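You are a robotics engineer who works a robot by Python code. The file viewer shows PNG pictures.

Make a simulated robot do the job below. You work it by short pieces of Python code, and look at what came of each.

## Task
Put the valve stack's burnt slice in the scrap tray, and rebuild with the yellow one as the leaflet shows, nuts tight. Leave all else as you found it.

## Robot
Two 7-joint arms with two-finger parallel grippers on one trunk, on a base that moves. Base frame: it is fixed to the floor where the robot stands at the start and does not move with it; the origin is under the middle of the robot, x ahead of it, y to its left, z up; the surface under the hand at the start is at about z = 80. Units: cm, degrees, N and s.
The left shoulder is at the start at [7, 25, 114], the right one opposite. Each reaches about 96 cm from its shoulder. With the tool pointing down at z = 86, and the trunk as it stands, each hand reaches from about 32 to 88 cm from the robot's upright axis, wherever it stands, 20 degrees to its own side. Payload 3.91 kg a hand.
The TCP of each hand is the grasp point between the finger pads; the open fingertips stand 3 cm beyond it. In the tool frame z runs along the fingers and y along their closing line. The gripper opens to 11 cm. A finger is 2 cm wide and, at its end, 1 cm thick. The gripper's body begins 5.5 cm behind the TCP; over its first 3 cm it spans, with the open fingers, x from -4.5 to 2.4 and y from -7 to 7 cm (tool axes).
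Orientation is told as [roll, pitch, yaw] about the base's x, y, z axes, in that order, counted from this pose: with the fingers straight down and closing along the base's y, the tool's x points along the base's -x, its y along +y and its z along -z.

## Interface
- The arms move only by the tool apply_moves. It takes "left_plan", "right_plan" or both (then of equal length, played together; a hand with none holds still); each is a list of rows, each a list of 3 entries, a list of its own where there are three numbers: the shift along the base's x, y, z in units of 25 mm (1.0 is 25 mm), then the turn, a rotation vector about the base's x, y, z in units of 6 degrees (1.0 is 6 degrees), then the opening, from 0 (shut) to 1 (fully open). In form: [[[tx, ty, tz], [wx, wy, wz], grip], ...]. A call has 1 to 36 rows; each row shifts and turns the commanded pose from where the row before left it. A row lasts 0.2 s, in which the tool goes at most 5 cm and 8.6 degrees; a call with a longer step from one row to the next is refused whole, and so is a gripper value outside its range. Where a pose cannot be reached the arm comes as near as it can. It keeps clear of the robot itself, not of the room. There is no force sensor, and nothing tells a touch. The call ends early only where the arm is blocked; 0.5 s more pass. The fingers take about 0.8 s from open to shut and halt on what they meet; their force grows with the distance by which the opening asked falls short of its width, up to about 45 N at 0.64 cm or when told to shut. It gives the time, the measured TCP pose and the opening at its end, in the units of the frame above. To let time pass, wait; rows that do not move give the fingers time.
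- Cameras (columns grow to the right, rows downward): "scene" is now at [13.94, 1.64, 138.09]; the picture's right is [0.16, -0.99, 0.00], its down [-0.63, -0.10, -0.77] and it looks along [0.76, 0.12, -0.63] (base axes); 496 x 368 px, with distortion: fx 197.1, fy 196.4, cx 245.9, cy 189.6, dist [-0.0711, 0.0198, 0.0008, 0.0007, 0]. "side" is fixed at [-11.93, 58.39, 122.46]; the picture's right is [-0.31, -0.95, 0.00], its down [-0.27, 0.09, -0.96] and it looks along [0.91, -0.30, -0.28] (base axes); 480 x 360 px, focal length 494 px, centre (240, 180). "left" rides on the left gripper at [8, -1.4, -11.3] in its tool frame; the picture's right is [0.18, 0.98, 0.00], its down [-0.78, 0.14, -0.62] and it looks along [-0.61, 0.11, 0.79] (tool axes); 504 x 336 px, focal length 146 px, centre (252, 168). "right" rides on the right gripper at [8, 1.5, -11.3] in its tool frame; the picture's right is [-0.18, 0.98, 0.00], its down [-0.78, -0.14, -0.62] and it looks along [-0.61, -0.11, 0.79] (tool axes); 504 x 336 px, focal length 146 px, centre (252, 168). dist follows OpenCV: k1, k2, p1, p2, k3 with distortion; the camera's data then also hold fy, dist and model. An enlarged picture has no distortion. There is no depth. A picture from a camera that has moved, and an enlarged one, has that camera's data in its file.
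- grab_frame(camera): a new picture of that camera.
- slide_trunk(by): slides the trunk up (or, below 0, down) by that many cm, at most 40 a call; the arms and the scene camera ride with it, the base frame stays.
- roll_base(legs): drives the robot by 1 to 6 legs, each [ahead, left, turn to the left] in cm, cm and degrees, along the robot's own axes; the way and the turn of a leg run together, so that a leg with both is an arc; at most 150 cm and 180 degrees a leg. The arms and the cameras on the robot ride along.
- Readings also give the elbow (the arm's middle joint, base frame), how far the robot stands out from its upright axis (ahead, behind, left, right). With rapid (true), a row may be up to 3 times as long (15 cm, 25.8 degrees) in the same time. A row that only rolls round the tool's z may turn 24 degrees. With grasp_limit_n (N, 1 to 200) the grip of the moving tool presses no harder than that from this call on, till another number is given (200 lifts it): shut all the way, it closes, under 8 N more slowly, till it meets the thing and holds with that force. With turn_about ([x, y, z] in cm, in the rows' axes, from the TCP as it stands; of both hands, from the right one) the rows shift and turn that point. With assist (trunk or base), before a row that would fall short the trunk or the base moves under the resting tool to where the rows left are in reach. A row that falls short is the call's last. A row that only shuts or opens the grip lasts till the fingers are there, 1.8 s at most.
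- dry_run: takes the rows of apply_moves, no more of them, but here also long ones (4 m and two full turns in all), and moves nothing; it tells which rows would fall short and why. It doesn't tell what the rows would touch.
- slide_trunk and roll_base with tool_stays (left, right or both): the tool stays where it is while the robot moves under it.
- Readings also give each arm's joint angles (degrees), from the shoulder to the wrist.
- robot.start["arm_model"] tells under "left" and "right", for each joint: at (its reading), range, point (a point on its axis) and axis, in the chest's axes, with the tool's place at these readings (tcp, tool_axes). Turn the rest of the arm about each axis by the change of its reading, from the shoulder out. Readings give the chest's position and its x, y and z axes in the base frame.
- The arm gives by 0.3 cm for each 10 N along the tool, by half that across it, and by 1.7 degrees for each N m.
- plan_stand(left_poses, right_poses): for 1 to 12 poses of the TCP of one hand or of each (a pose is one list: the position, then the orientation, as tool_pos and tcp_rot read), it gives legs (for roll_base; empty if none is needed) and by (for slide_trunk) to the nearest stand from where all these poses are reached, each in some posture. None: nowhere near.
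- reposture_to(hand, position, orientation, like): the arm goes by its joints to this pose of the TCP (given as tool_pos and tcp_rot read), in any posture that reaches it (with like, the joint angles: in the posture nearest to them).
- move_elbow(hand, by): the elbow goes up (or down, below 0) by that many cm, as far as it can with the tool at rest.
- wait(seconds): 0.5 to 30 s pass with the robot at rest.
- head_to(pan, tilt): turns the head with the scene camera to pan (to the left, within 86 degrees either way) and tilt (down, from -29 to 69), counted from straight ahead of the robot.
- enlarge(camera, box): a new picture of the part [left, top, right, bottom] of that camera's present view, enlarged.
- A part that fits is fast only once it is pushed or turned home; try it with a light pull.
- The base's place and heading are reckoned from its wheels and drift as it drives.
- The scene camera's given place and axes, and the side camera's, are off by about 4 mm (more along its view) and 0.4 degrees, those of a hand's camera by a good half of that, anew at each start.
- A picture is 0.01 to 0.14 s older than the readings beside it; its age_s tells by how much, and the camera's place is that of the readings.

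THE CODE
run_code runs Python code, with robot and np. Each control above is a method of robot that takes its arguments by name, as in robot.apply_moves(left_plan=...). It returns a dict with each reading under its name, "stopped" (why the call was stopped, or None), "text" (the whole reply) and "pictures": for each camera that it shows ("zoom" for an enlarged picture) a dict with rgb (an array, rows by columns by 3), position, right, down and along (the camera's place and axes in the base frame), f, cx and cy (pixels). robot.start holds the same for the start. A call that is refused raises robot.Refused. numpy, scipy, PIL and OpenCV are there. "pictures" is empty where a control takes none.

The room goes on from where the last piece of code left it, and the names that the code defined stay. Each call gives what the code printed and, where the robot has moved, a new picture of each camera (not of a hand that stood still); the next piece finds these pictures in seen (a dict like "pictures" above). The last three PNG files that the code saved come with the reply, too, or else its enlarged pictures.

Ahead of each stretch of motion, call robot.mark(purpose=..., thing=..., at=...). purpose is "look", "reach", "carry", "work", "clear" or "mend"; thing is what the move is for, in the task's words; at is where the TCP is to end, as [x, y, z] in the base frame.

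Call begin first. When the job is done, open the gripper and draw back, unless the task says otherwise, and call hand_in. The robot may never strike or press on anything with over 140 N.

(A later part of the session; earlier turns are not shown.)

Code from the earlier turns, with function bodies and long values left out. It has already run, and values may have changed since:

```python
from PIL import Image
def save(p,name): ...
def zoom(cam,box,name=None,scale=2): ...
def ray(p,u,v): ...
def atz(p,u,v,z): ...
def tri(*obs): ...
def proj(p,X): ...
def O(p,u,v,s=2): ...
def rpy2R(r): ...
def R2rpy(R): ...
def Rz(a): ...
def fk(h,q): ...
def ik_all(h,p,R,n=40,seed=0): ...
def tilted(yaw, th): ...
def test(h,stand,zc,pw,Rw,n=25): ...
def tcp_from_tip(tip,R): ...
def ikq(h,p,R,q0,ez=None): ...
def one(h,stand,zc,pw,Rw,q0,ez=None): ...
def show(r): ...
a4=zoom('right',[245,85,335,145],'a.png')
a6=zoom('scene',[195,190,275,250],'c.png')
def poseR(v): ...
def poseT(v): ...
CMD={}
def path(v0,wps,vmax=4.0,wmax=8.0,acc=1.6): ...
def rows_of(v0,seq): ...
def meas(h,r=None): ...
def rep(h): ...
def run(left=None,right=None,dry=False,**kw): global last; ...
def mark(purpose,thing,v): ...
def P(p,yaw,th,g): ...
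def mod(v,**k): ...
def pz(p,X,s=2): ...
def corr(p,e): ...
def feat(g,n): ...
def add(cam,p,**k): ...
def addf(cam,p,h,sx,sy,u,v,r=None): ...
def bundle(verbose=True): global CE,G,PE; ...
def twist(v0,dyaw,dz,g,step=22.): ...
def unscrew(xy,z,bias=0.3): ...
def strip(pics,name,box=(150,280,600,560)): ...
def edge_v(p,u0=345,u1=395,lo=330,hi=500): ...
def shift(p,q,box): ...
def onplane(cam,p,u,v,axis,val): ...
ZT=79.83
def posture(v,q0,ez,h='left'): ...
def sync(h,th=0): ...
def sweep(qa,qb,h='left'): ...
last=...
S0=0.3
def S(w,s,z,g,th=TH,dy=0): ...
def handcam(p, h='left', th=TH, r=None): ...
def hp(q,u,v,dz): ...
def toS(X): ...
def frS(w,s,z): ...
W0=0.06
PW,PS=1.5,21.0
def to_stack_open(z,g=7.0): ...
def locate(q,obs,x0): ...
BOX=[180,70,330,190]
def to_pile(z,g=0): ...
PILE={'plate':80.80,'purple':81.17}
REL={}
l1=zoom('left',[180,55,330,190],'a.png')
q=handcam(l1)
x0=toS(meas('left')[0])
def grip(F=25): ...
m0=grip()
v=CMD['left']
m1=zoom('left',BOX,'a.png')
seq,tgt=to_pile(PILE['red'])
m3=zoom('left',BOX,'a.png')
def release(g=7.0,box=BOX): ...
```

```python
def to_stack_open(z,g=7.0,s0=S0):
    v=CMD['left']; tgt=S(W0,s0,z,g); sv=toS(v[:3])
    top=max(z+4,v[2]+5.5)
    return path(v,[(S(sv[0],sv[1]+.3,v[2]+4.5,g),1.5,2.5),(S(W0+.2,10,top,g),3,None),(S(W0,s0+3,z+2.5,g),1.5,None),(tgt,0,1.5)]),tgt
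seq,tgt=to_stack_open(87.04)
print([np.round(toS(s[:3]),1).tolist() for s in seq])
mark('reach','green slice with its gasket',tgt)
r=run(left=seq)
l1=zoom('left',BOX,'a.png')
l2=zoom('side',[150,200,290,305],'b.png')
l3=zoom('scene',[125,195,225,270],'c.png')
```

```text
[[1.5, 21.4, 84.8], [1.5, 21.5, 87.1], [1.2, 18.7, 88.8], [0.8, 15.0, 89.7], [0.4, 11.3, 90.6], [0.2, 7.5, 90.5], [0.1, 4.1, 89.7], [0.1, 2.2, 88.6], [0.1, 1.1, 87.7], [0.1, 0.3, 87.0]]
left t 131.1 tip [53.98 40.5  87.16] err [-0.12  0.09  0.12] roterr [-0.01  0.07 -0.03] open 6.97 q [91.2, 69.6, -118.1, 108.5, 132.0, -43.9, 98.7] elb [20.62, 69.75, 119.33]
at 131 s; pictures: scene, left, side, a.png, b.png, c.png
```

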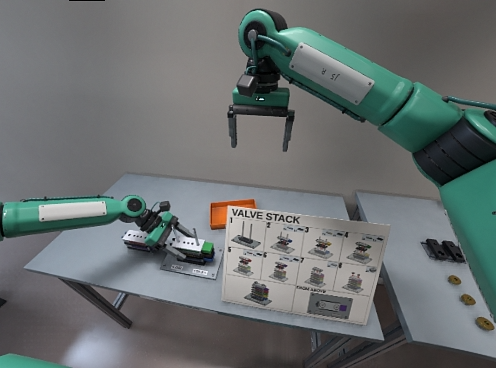

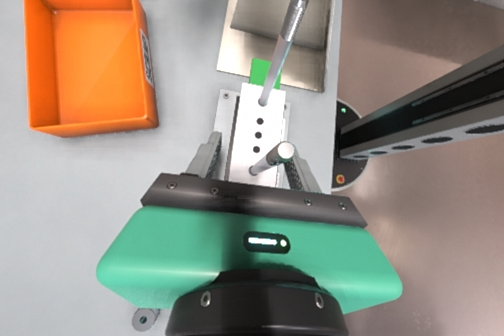

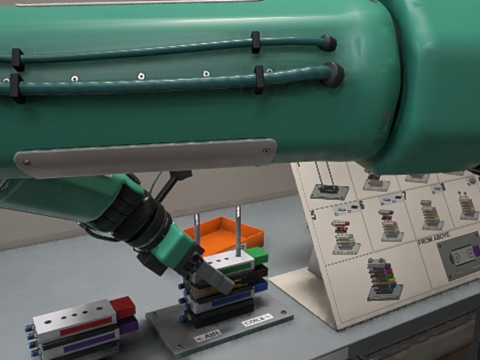

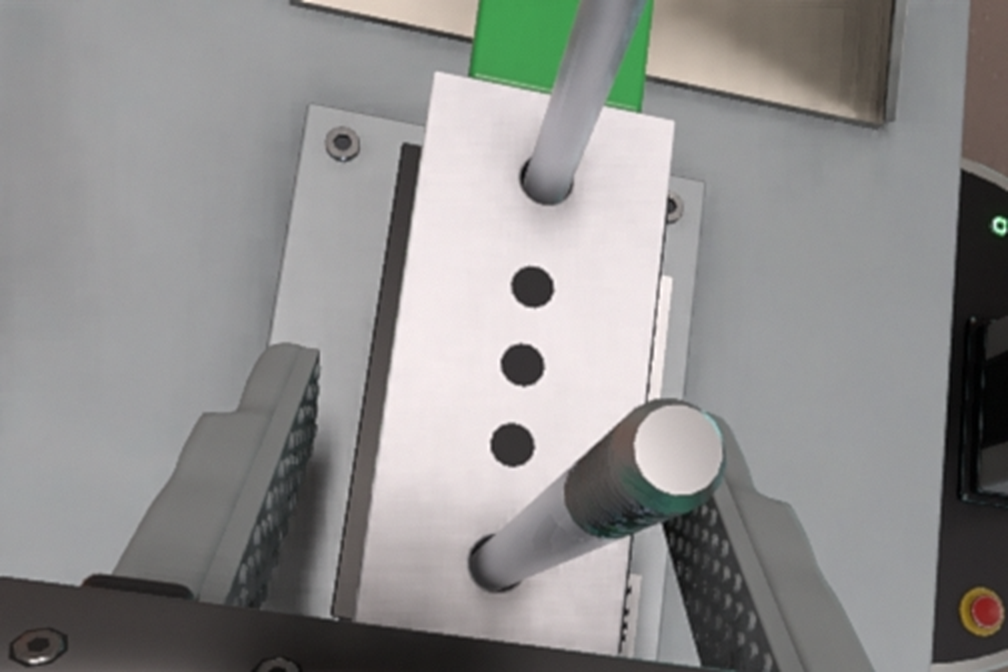

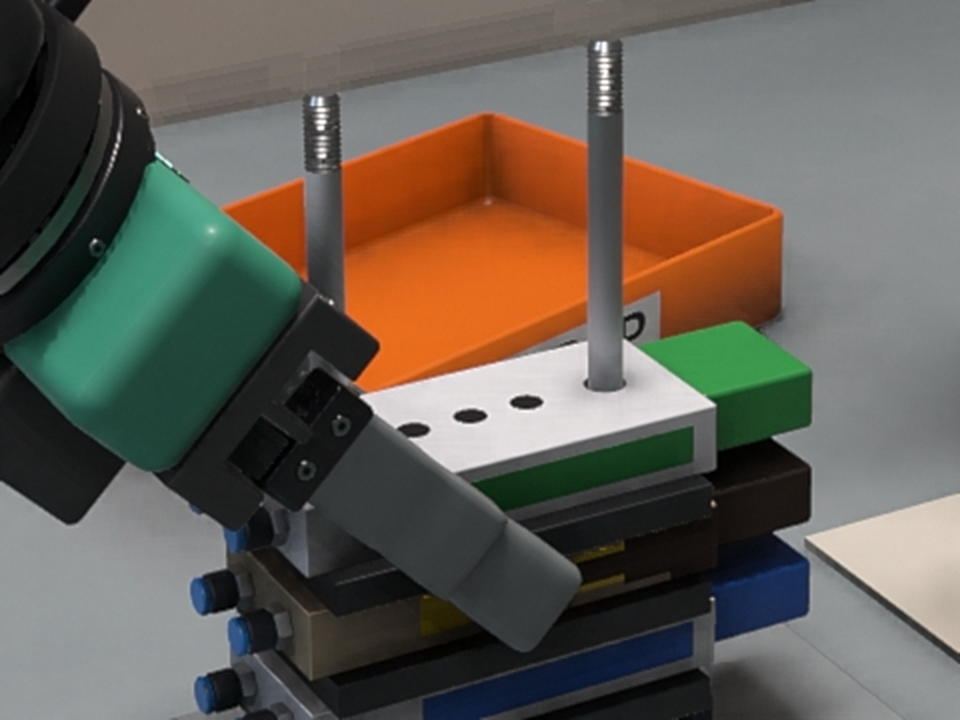

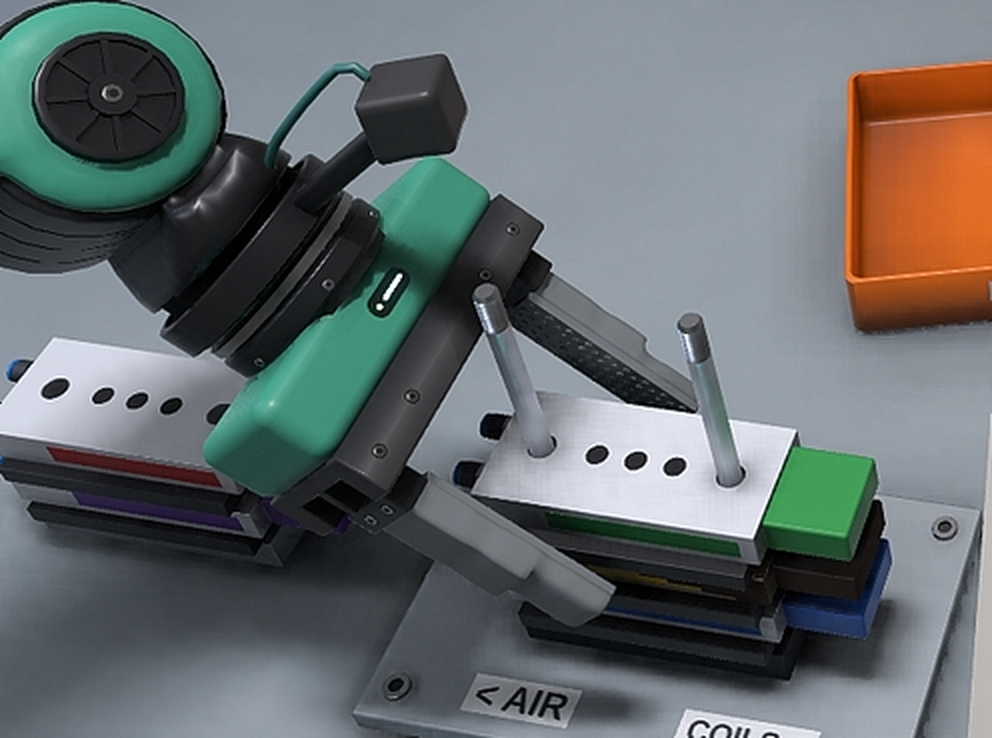

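```python
mark('carry','green slice with its gasket',S(PW,PS+S0,85.9,0))
m0=grip()
v=CMD['left']
r=run(left=[v]+path(v,[(mod(v,z=98.8),0,1.7)],acc=0.8),grasp_limit_n=25)
m1=zoom('left',BOX,'a.png')
m2=zoom('side',[140,160,310,290],'b.png')
print(shift(m0,m1,(480,250,580,400)))
```

```text
left t 133.0 tip [54.19 40.31 87.16] err [ 0.09 -0.1   0.12] roterr [-0.21  0.03 -0.03] open 5.37 q [91.0, 69.6, -118.0, 108.5, 131.9, -43.9, 98.8] elb [20.48, 69.7, 119.38] 
[ 0.13  0.18 87.16]
left t 135.7 tip [54.03 40.33 99.01] err [-0.07 -0.09  0.21] roterr [-0.32  0.08 -0.3 ] open 1.42 q [104.7, 73.8, -115.4, 113.6, 132.0, -54.8, 110.1] elb [17.49, 70.29, 122.34] 
(-4, -32, 0.16)
at 136 s; pictures: scene, left, side, a.png, b.png
```

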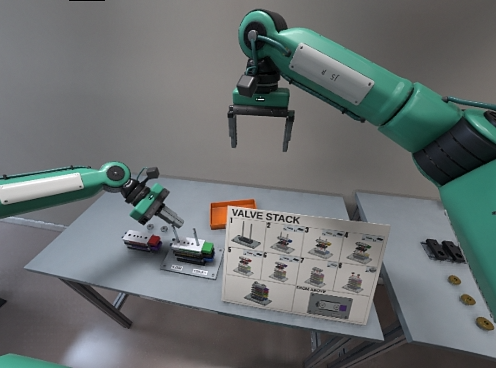

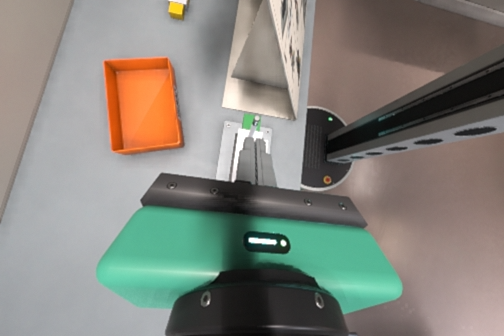

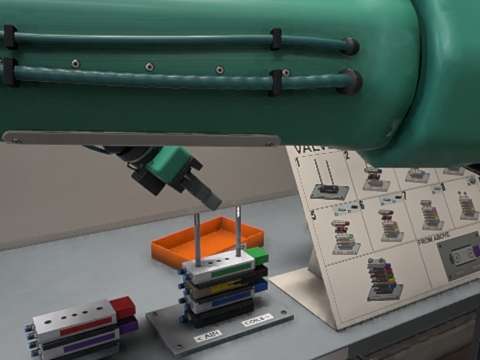

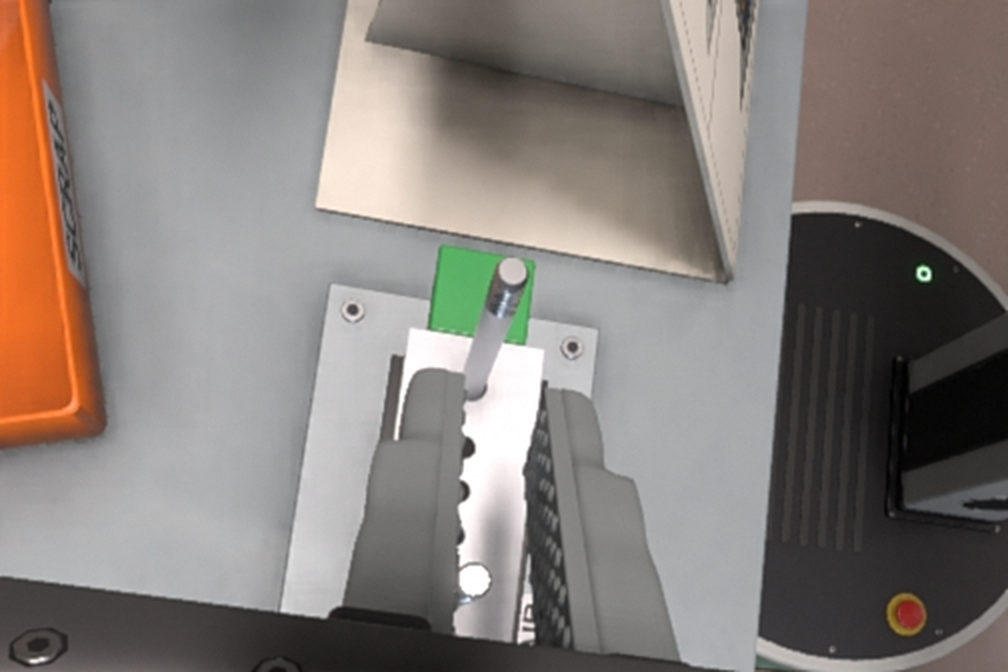

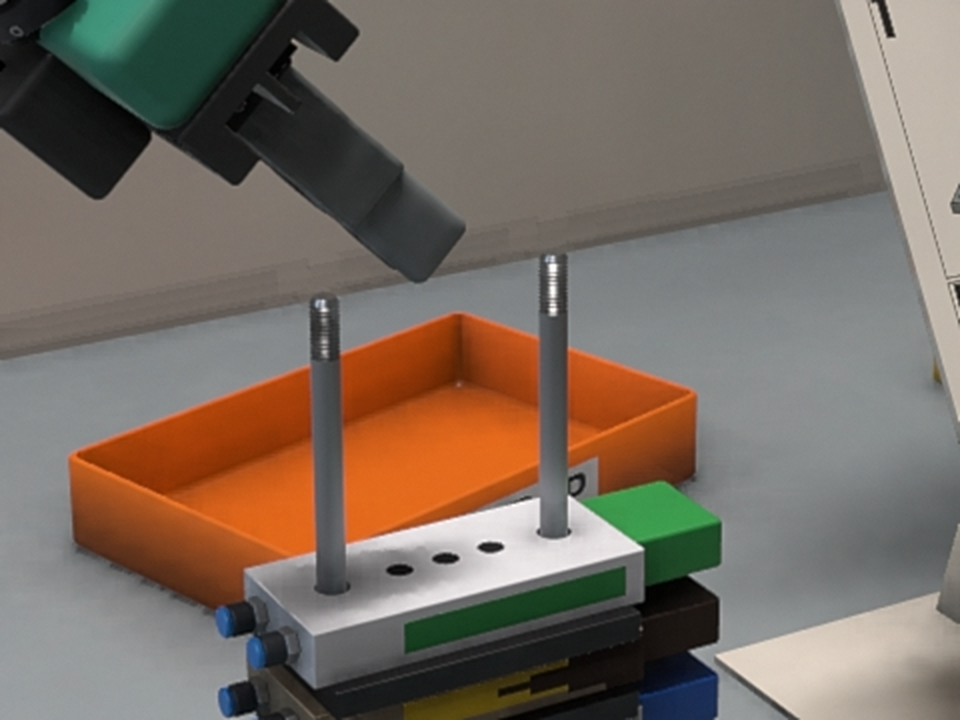

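```python
print(last['text'])
o1=zoom('side',[165,240,285,330],'a.png')
o2=zoom('scene',[160,225,226,275],'b.png')
Image.fromarray(m0['rgb']).resize((1008,672),Image.LANCZOS).save('c.png')
```

```text
time_s: 135.7
left_tool_pos: [53.62, 42.42, 101.12]
left_tcp_rot: [0.2, 45.3, 101.4]
left_opening: 1.42
left_joint angles: [104.7, 73.8, -115.4, 113.6, 132.0, -54.8, 110.1]
left_elbow: [17.49, 70.29, 122.34]
right_tool_pos: [66.59, 21.49, 124.78]
right_tcp_rot: [-0.2, 0.1, 12.0]
right_opening: 10.98
right_joint angles: [104.3, 6.4, -73.4, 76.3, -79.8, 110.7, -106.2]
right_elbow: [61.41, -13.04, 130.45]
left joints allow a turn about the tool's z of: [290.0, -70.0]
trunk travel left (down, up): [-63.5, 30.5]
robot x, y, heading: [11.07, 4.3, 11.9]
stands out: [62.5, 29.0, 70.9, 35.1]
chest position: [11.63, 4.72, 119.99]
chest axes: [[0.9783, 0.2073, -0.0037], [-0.2073, 0.9783, -0.0018], [0.0033, 0.0025, 1.0]]
head pan, tilt: [9.2, 39.2]
at 136 s; pictures: a.png, b.png, c.png
```

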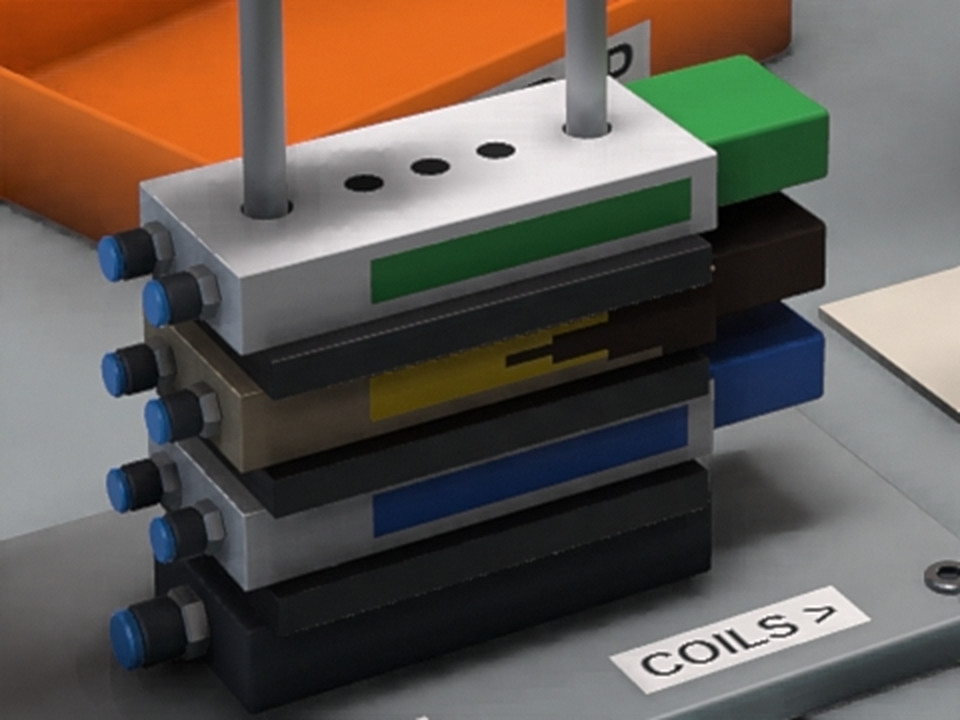

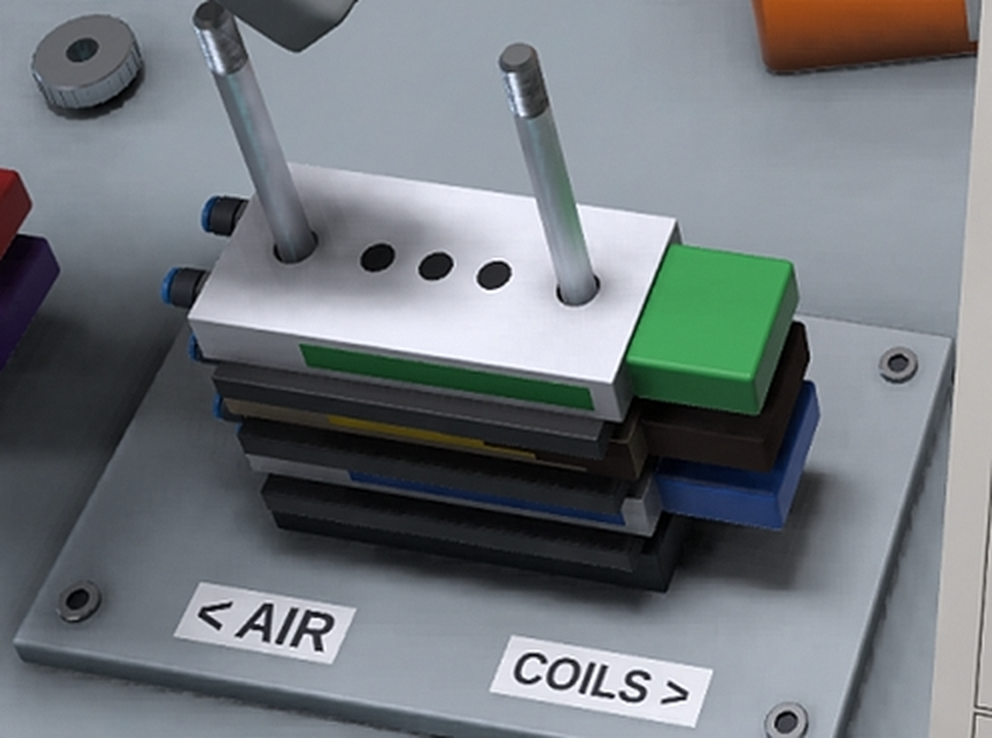

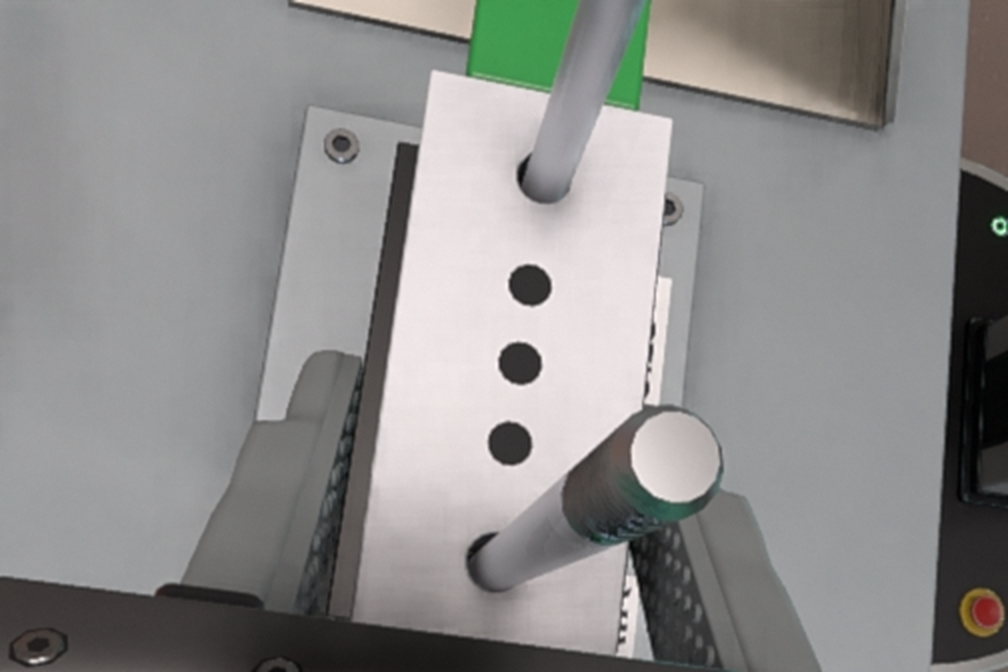

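```python
print(q['position'],q['along'],q['right'])
HC={k:q[k].copy() for k in ['position','right','down','along']}
def hc(p):
    z=dict(p); z.update(HC); return z
x=locate(hc(m0),[('rodL',(675,457)),('sBR',(341,145)),('sFR',(668,208))],np.array([.06,.3,87.15]))
for u,v in [(544,177),(530,285),(520,363),(510,443),(495,562)]: print(hp(hc(m0),u,v,89.75-x[2])+x[:3])
x=locate(hc(l1),[('rodL',(678,450)),('sBR',(342,143)),('sFR',(669,206))],np.array([.06,.3,87.15]))
for u,v in [(546,179),(532,287),(522,365),(512,444),(497,563)]: print(hp(hc(l1),u,v,89.75-x[2])+x[:3])
x=locate(hc(m1),[('rodL',(474,580)),('rodR',(511,271)),('sBR',(352,310)),('sFR',(572,347))],np.array([.06,.3,99]))
```

```text
[ 1.69  4.47 15.89] [-0.11 -0.12 -0.99] [-0.98 -0.13  0.12]
hand at [-0.03  0.36 87.16 -0.53] res [-0.3  0.3  1.1 -0.2  0.2 -1.2]
[ 0.09 -3.51 89.75]
[ 0.09 -1.51 89.75]
[ 0.08 -0.1  89.75]
[ 0.07  1.31 89.75]
[ 0.05  3.34 89.75]
hand at [-0.02  0.4  87.13 -0.48] res [-0.2  0.3  0.8 -0.3  0.2 -0.9]
[ 0.07 -3.42 89.75]
[ 0.06 -1.42 89.75]
[ 0.05 -0.02 89.75]
[ 0.04  1.37 89.75]
[ 0.03  3.39 89.75]
hand at [-0.11  0.39 99.   -0.83] res [-0.9  0.3 -0.4  0.2  1.6  0.2  1.3 -1. ]
at 136 s; pictures: none, as the robot has not moved
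```

```python
v=mod(CMD['left'],g=7.0); tgt=S(W0+.03,S0-.03,87.0,7.0)
mark('mend','green slice with its gasket',tgt)
r=run(left=path(v,[(mod(tgt,dz=1.5),.5,2.5),(tgt,0,1.2)]))
l1=zoom('left',BOX,'c.png')
v=mod(tgt,g=0)
run(left=[v],grasp_limit_n=6)
run(left=[v,v],grasp_limit_n=200)
m0=zoom('left',BOX,'a.png')
```

```text
left t 137.8 tip [54.09 40.44 87.04] err [-0.04  0.05  0.04] roterr [ 0.01 -0.07 -0.08] open 6.98 q [93.1, 69.2, -120.3, 108.5, 132.8, -43.6, 98.2] elb [20.91, 69.64, 119.67] 
left t 139.2 tip [54.05 40.4  87.07] err [-0.09  0.01  0.07] roterr [-0.06 -0.23 -0.14] open 5.37 q [92.9, 69.3, -120.1, 108.6, 132.9, -43.4, 97.9] elb [20.44, 69.66, 119.66] 
left t 139.6 tip [54.04 40.4  87.06] err [-0.09  0.    0.06] roterr [-0.13  0.12 -0.2 ] open 5.32 q [92.9, 69.2, -120.1, 108.5, 133.0, -43.6, 98.1] elb [21.15, 69.54, 119.71]
at 140 s; pictures: scene, left, side, c.png, a.png
```

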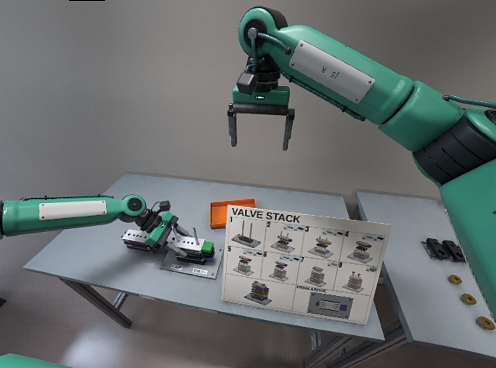

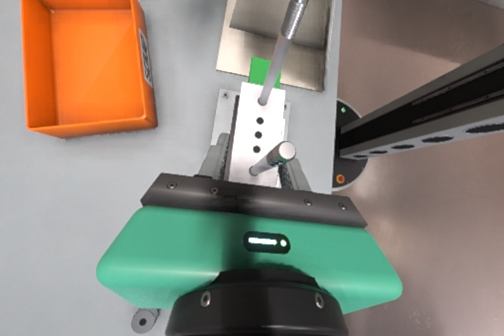

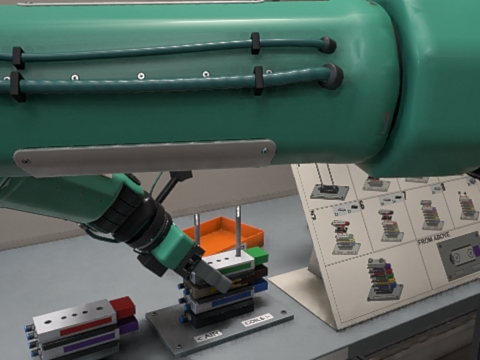

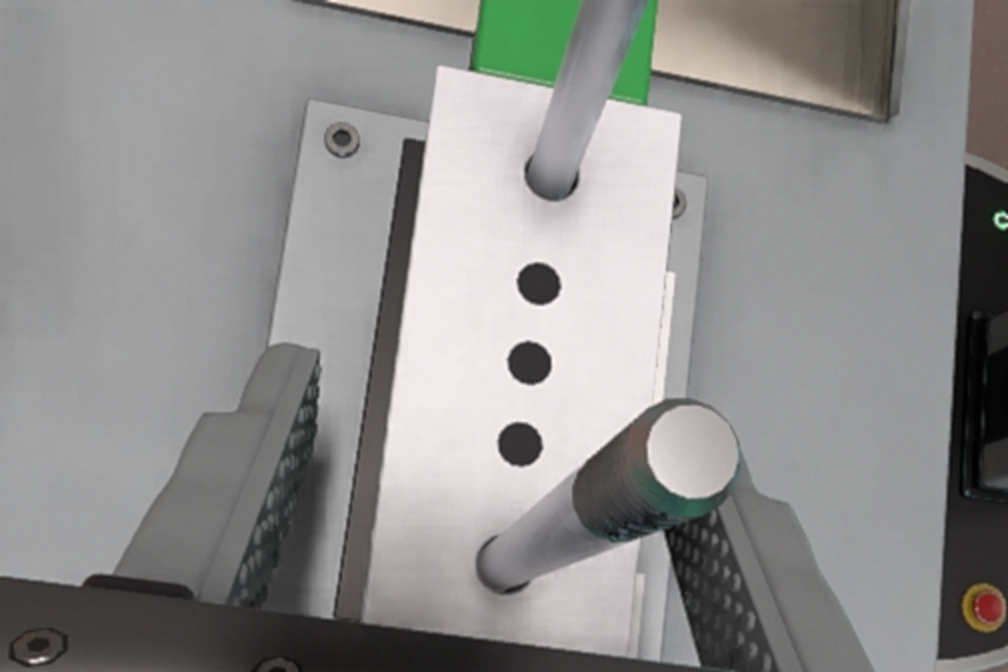

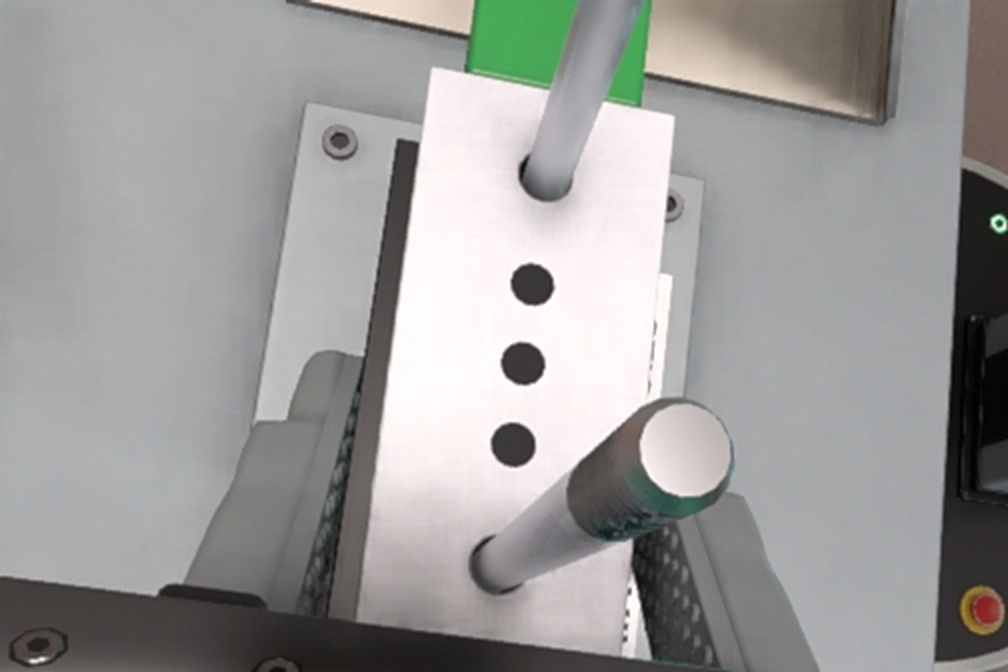

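```python
W0=-0.01
v=S(W0,S0+.03,87.1,0)
mark('carry','green slice with its gasket',S(PW,PS+S0,85.9,0))
r=run(left=[v]+path(v,[(mod(v,dz=2),0,0.8)],acc=0.8))
m1=zoom('left',BOX,'a.png')
m2=zoom('side',[165,225,285,315],'b.png')
```

```text
left t 140.9 tip [54.17 40.38 89.1 ] err [ 0.15 -0.05 -0.  ] roterr [ 0.    0.   -0.16] open 5.31 q [94.9, 70.5, -119.3, 109.8, 132.1, -45.6, 100.4] elb [20.21, 69.99, 119.71]
at 141 s; pictures: scene, left, side, a.png, b.png
```

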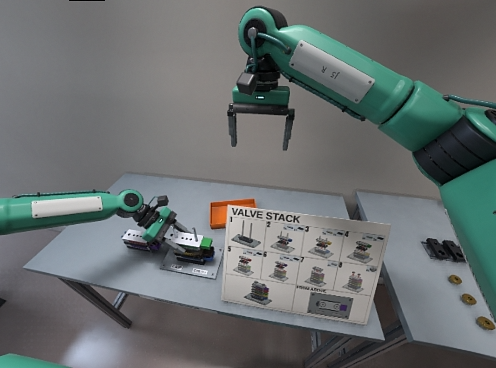

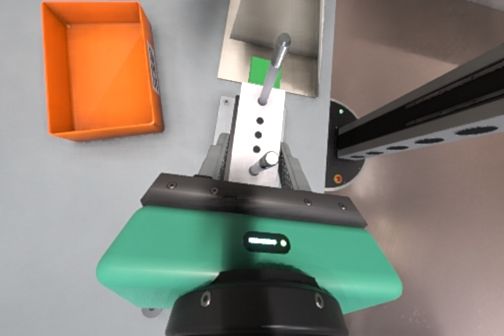

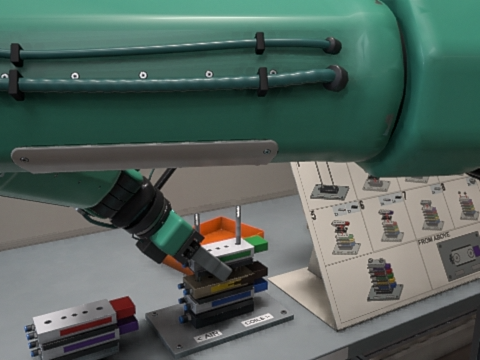

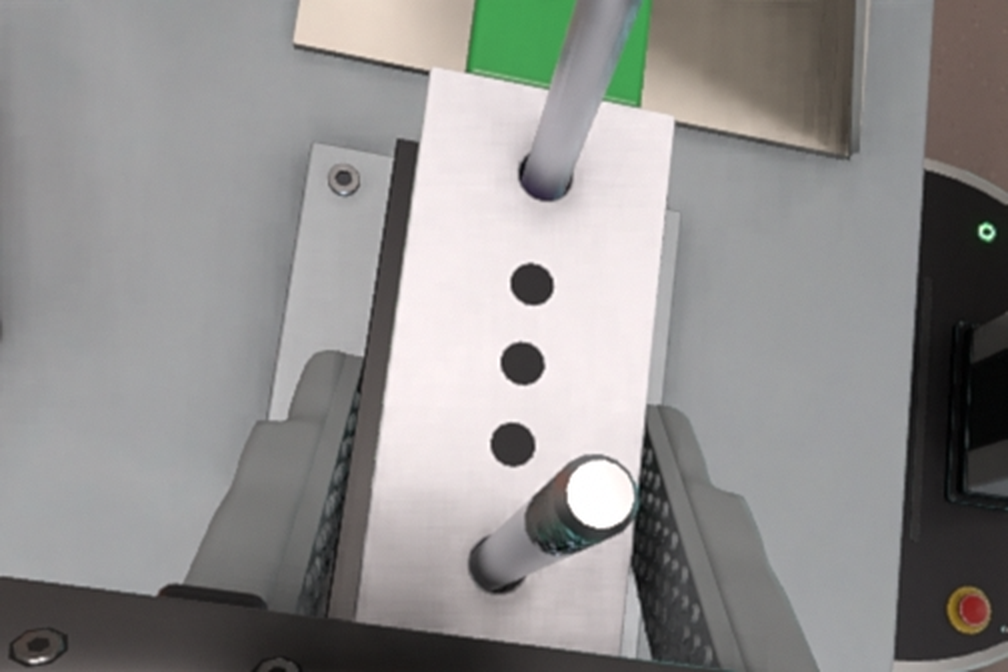

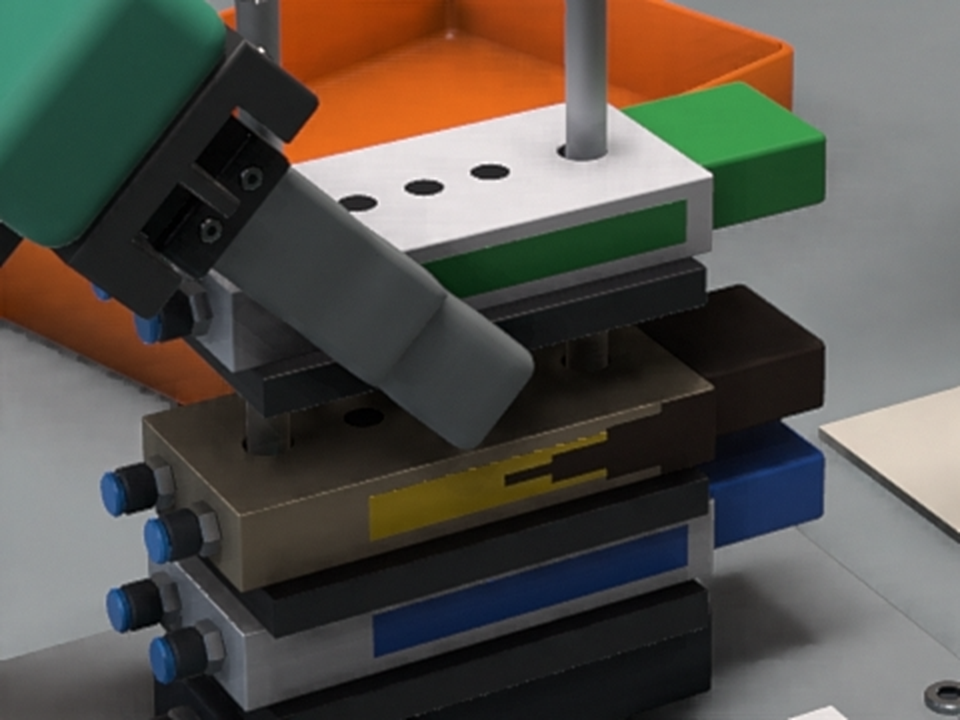

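```python
v=CMD['left']; up=S(W0-.03,S0,98.8,0)
r=run(left=path(v,[(up,0,1.7)],acc=0.8))
m2=zoom('left',BOX,'c.png')
print(shift(m1,m2,(480,250,580,400)))
if last['left_opening']>5:
    PILE['green']=85.9
    seq,tgt=to_pile(PILE['green'])
    r=run(left=seq)
    m3=zoom('left',BOX,'a.png')
    m4=zoom('side',[15,265,145,360],'b.png')
    print(shift(m1,m3,(480,250,580,400)))
```

```text
left t 142.6 tip [54.04 40.48 98.84] err [0.04 0.08 0.04] roterr [ 0.    0.   -0.16] open 5.31 q [103.1, 74.0, -114.1, 113.6, 131.2, -54.6, 110.3] elb [17.7, 70.2, 122.65] 
(-1, -1, 1.0)
left t 145.5 tip [51.21 61.25 85.89] err [-0.09 -0.03 -0.01] roterr [-0.01  0.07 -0.23] open 5.31 q [89.4, 76.8, -117.6, 82.7, 143.3, -67.6, 72.0] elb [15.64, 70.35, 119.01] 
(-4, -3, 1.0)
at 146 s; pictures: scene, left, side, c.png, a.png, b.png
```

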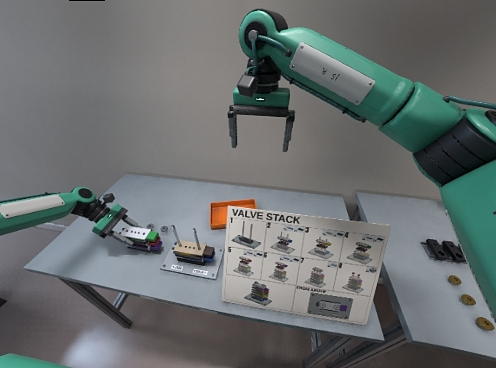

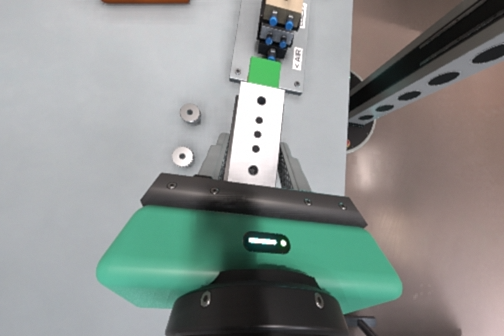

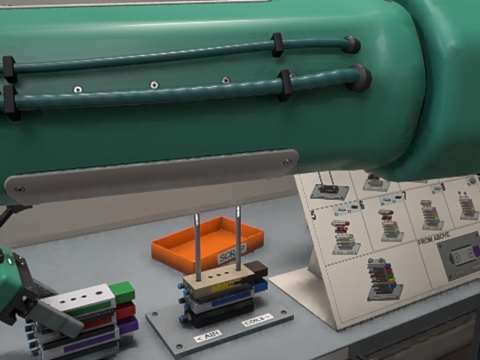

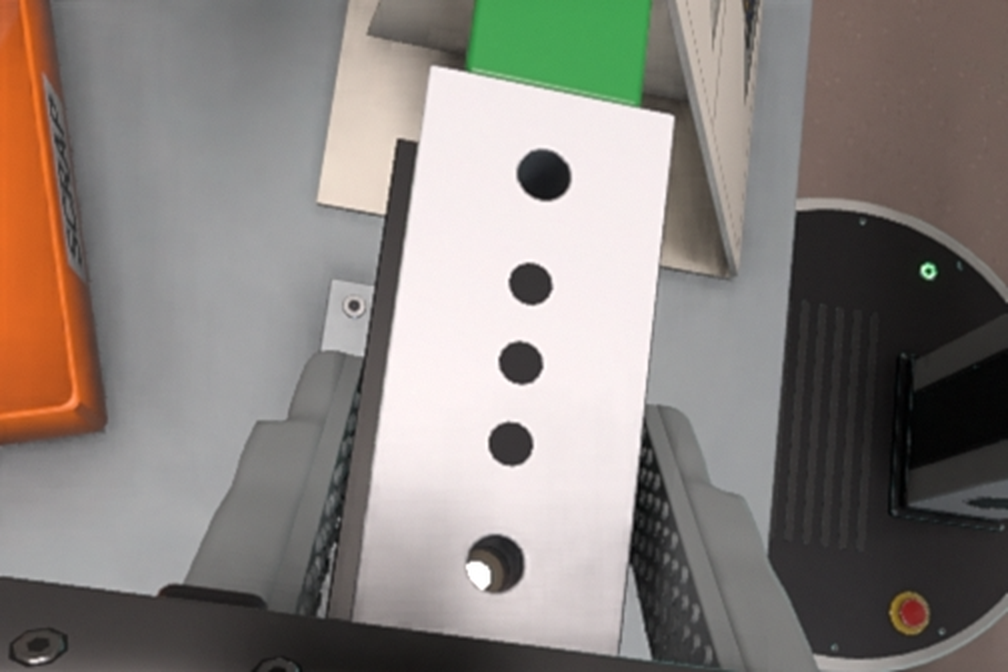

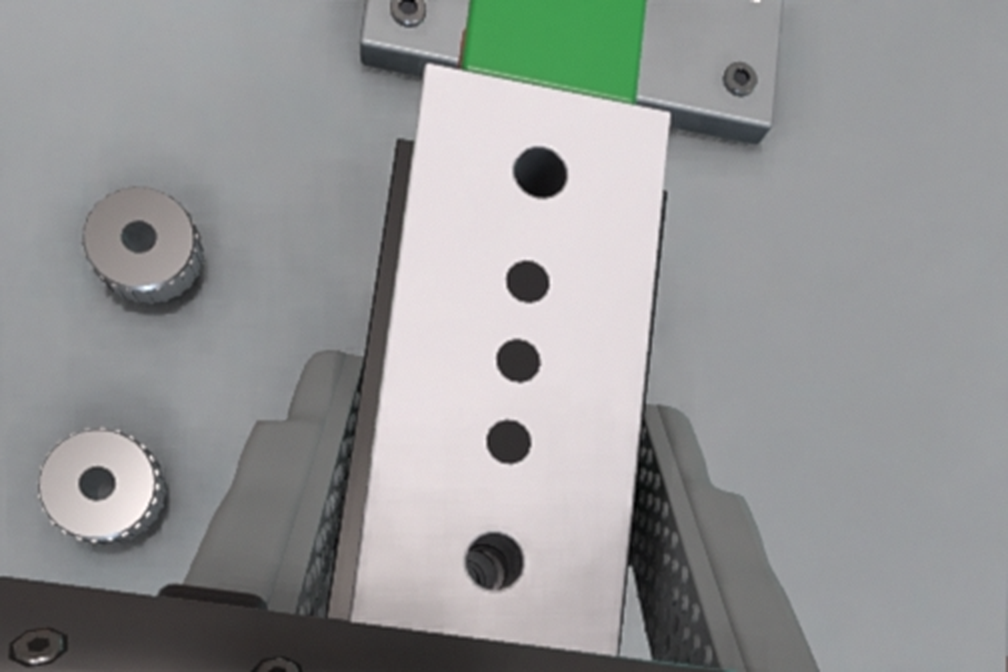

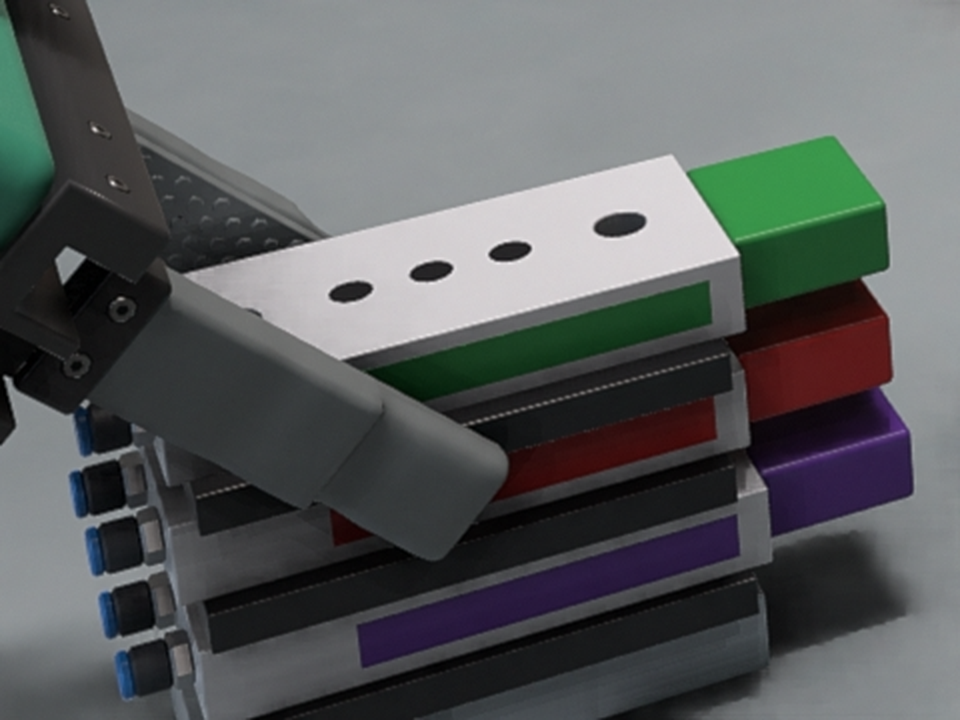

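```python
mark('clear','green slice with its gasket',CMD['left'])
REL['green']=release(); print(shift(m3,REL['green'],(480,160,580,400)))
Image.fromarray(REL['green']['rgb']).resize((1008,672),Image.LANCZOS).save('c.png')
y1=zoom('right',[176,112,236,152],'a.png')
y2=zoom('side',[140,205,280,310],'b.png')
```

```text
left t 146.4 tip [51.24 61.26 85.93] err [-0.06 -0.02  0.03] roterr [ 0.06  0.23 -0.07] open 5.4 q [89.4, 76.7, -117.5, 82.6, 143.3, -67.8, 72.2] elb [15.64, 70.35, 119.01] 
left t 146.7 tip [51.34 61.3  85.93] err [0.04 0.02 0.03] roterr [ 0.06  0.23 -0.07] open 7.0 q [89.3, 76.6, -117.5, 82.5, 143.4, -67.8, 72.2] elb [15.45, 70.38, 119.11] 
(1, 4, 1.0)
at 147 s; pictures: scene, left, side, c.png, a.png, b.png
```

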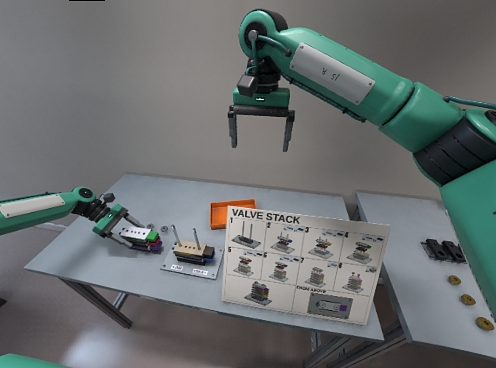

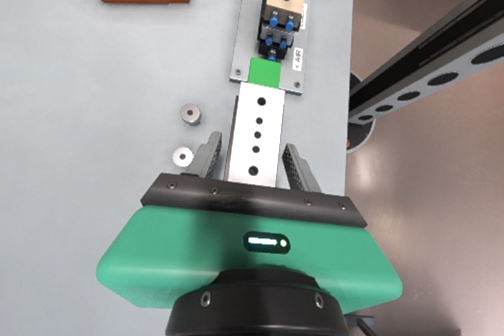

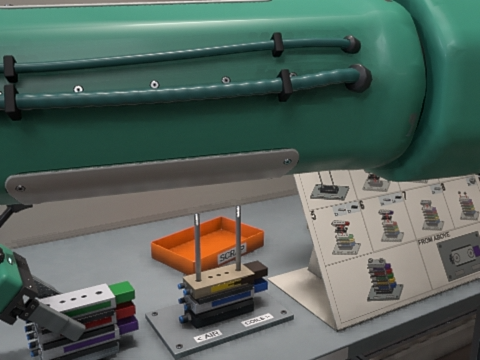

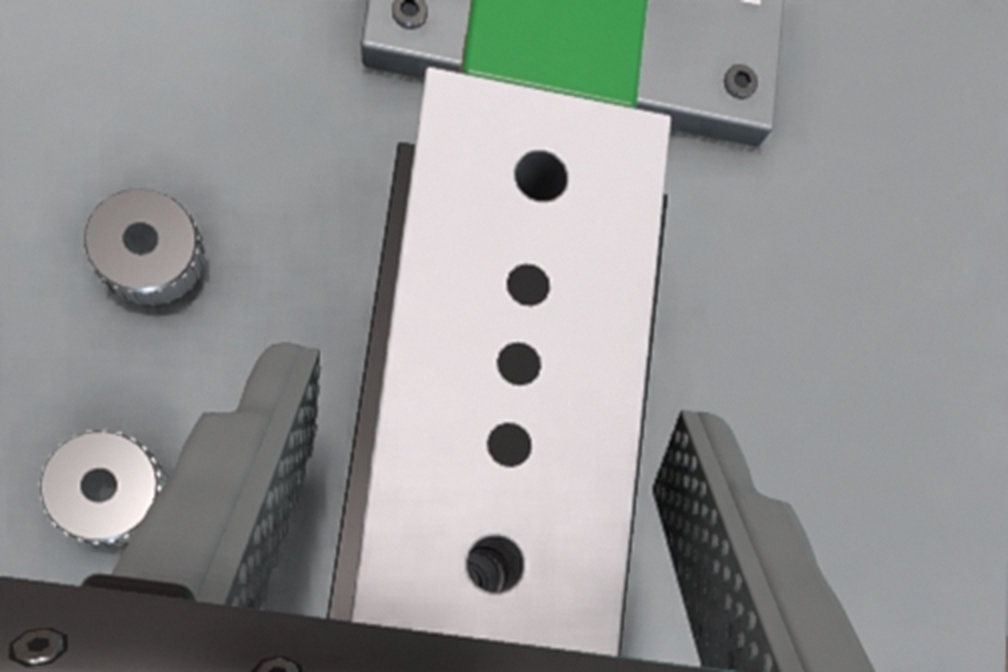

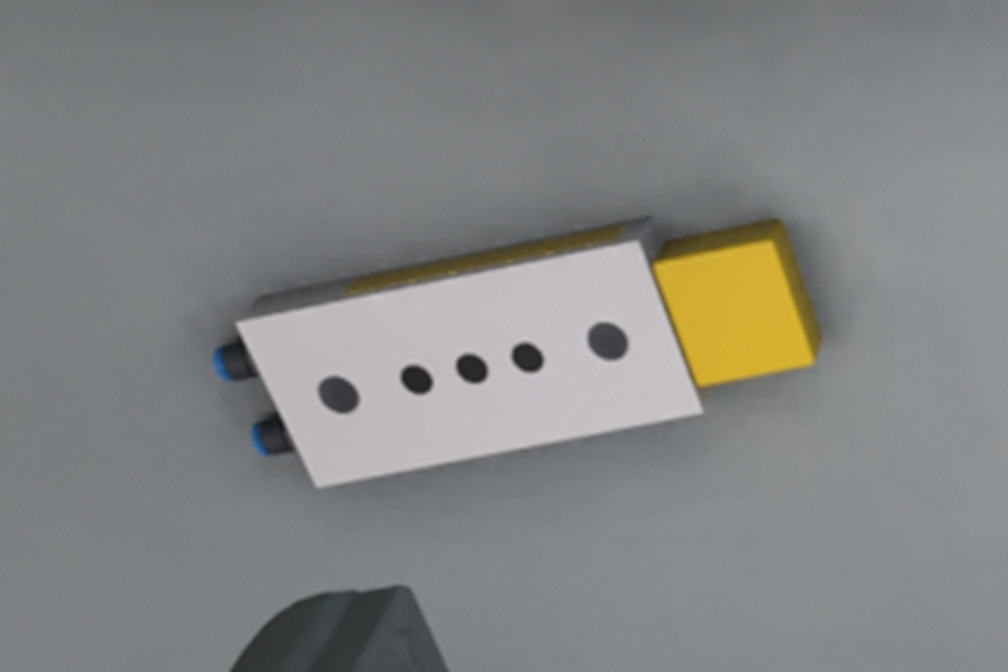

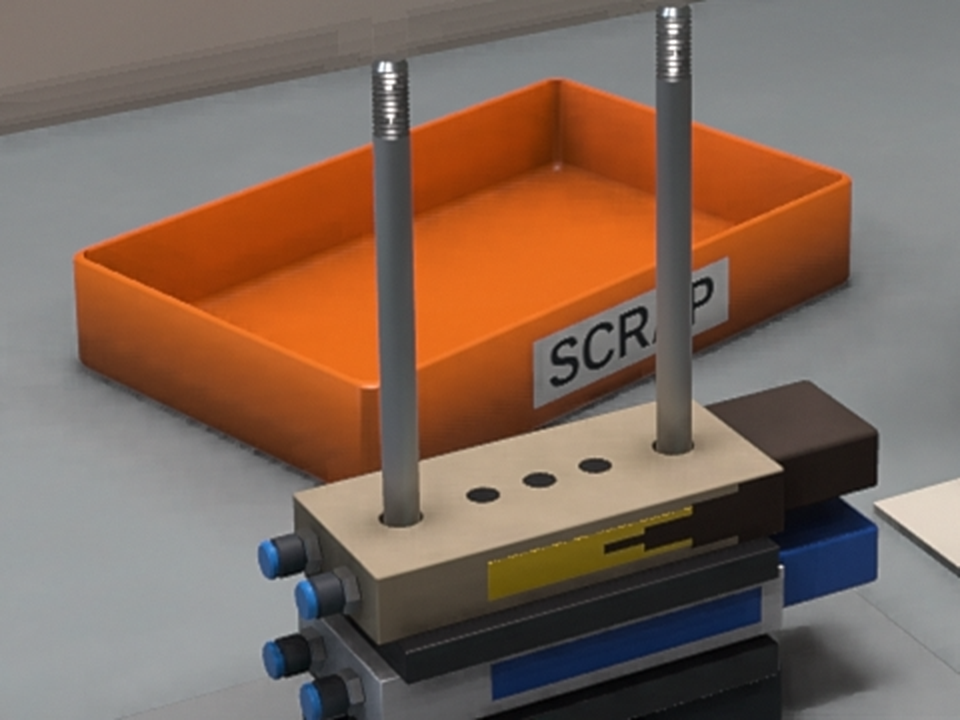

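```python
def C(cam,p): return corr(p,CE[cam])
h1_=atz(*O(C('right',y1),338,394),ZT+1.6); h2_=atz(*O(C('right',y1),607,341),ZT+1.6); print(h1_,h2_,np.linalg.norm(h1_-h2_))
YC=(h1_+h2_)/2; yd=(h2_-h1_)/np.linalg.norm(h2_-h1_); YY=np.degrees(np.arctan2(yd[1],yd[0]))-180; print(YC,YY)
TC={}
for n,ob in dict(BL=[O(C('side',y2),73,257),O(C('right',a4),797,434),O(C('scene',a6),210,233)],BR=[O(C('side',y2),558,77),O(C('right',a4),279,663),O(C('scene',a6),730,184)],FR=[O(C('side',y2),853,178),O(C('right',a4),132,366)],FL=[O(C('side',y2),368,391),O(C('right',a4),713,79),O(C('scene',a6),209,501)]).items():
    TC[n]=tri(*ob)[0]; print(n,*tri(*ob))
print('tray bottom',atz(*O(C('side',y2),80,362),ZT),atz(*O(C('side',y2),850,280),ZT))
tc=np.mean(list(TC.values()),0); td=(TC['BL']+TC['FL']-TC['BR']-TC['FR'])/2; print(tc,td,np.linalg.norm(td),np.degrees(np.arctan2(td[1],td[0])))
sync('right'); CMD['right']=np.r_[66.62,21.5,121.62,12,0,11]
ya=P([*(YC+3.5*yd)[:2],87],YY,-20,7)
seqR=path(CMD['right'],[(P([80,12,112],-35,-8,8),8,None),(mod(ya,z=98),3,None),(ya,0,None)])
seqL,tgtL=to_stack_open(86.8,g=6.2)
print([np.round(toS(s[:3]),1).tolist() for s in seqL])
run(left=seqL,right=seqR,dry=True)
for ez in [128,122,116,110]: print(posture(mod(ya,z=80.5),[95,0,-130,58,-67,66,-40],ez,'right'))
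```

```text
[84.79 -0.61 81.43] [83.26  6.   81.43] 6.780587574034707
[84.03  2.7  81.43] -76.91974925896263
BL [79.48 46.87 83.29] [0.03, 0.05, 0.02]
BR [89.07 29.5  83.31] [0.01, 0.16, 0.16]
FR [77.77 23.46 83.33] [0.01, 0.01]
FL [68.37 40.86 83.21] [0.06, 0.17, 0.12]
tray bottom [79.79 46.77 79.83] [78.09 23.4  79.83]
[78.67 35.17 83.29] [-9.5  17.39 -0.07] 19.812762917382 118.64926821176518
[[1.5, 21.4, 87.1], [1.5, 21.5, 89.4], [1.2, 18.6, 90.7], [0.7, 14.9, 91.0], [0.3, 11.1, 91.2], [0.1, 7.3, 90.6], [0.0, 4.0, 89.5], [-0.0, 2.2, 88.3], [-0.0, 1.1, 87.4], [-0.0, 0.3, 86.8]]
17 rows; every row is in reach
(array([  98.,   -1., -147.,   59.,  -62.,   64.,  -43.]), np.float64(0.0), array([ 62.,  -8., 124.]))
(array([  95.,    3., -138.,   59.,  -72.,   68.,  -40.]), np.float64(0.0), array([ 63., -11., 122.]))
(array([  86.,    9., -115.,   59.,  -93.,   81.,  -39.]), np.float64(0.0), array([ 63., -15., 116.]))
(array([  76.,   12.,  -95.,   59., -111.,   91.,  -41.]), np.float64(0.0), array([ 62., -17., 110.]))
at 147 s; pictures: scene, side
```

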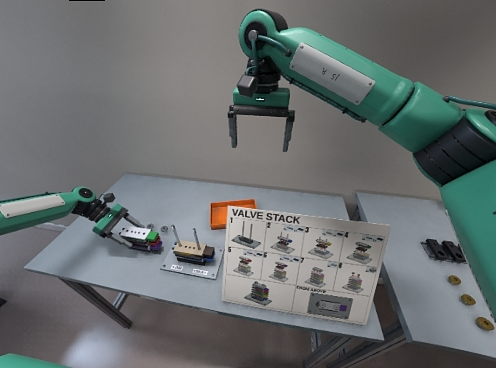

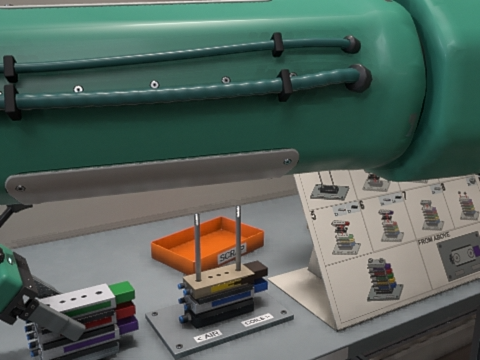

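```python
mark('clear','green slice with its gasket',mod(CMD['left'],dz=6))
last=robot.slide_trunk(by=6); CMD['left'][2]+=6; CMD['right'][2]+=6; rep('left'); rep('right')
ya=P([*(YC+3.5*yd)[:2],90],YY,-20,7)
seqR=path(CMD['right'],[(P([80,12,116],-35,-8,8),8,None),(mod(ya,z=100),3,None),(ya,0,None)])
v=CMD['left']; tgtL=S(W0,S0+.03,86.8,6.2)
seqL=path(v,[(S(W0+.2,10,92,6.6),3,None),(S(W0,S0+3,89.3,6.2),1.5,None),(tgtL,0,1.5)],vmax=2.2)
print(len(seqL),len(seqR))
mark('reach','burnt slice',tgtL)
r=run(left=seqL,right=seqR)
p1=zoom('left',BOX,'a.png')
p2=zoom('right',[170,40,350,160],'b.png')
p3=zoom('side',[150,215,290,320],'c.png')
```

```text
left t 148.1 tip [51.17 61.31 91.84] err [-0.13  0.03 -0.06] roterr [-0.15  0.26 -0.34] open 7.0 q [87.1, 76.8, -115.0, 82.3, 142.8, -68.0, 72.4] elb [15.65, 70.07, 124.91] 
right t 148.1 tip [ 66.54  21.45 127.57] err [-0.08 -0.05 -0.05] roterr [-0.22  0.06 -0.1 ] open 10.98 q [104.4, 6.7, -73.8, 76.5, -79.6, 110.3, -106.3] elb [61.84, -13.31, 136.77] 
12 16
left t 152.2 tip [53.95 40.64 86.65] err [-0.08  0.21 -0.15] roterr [ 0.   -0.    0.04] open 6.19 q [83.7, 66.2, -118.7, 103.3, 135.1, -39.5, 90.6] elb [22.89, 69.02, 122.86] 
right t 152.2 tip [82.98  6.05 90.24] err [-0.25 -0.05  0.24] roterr [ 0.27  0.16 -0.01] open 7.01 q [86.4, 13.0, -107.7, 64.4, -97.7, 87.1, -37.6] elb [63.28, -17.33, 122.6]
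at 152 s; pictures: scene, right, left, side, a.png, b.png, c.png
```

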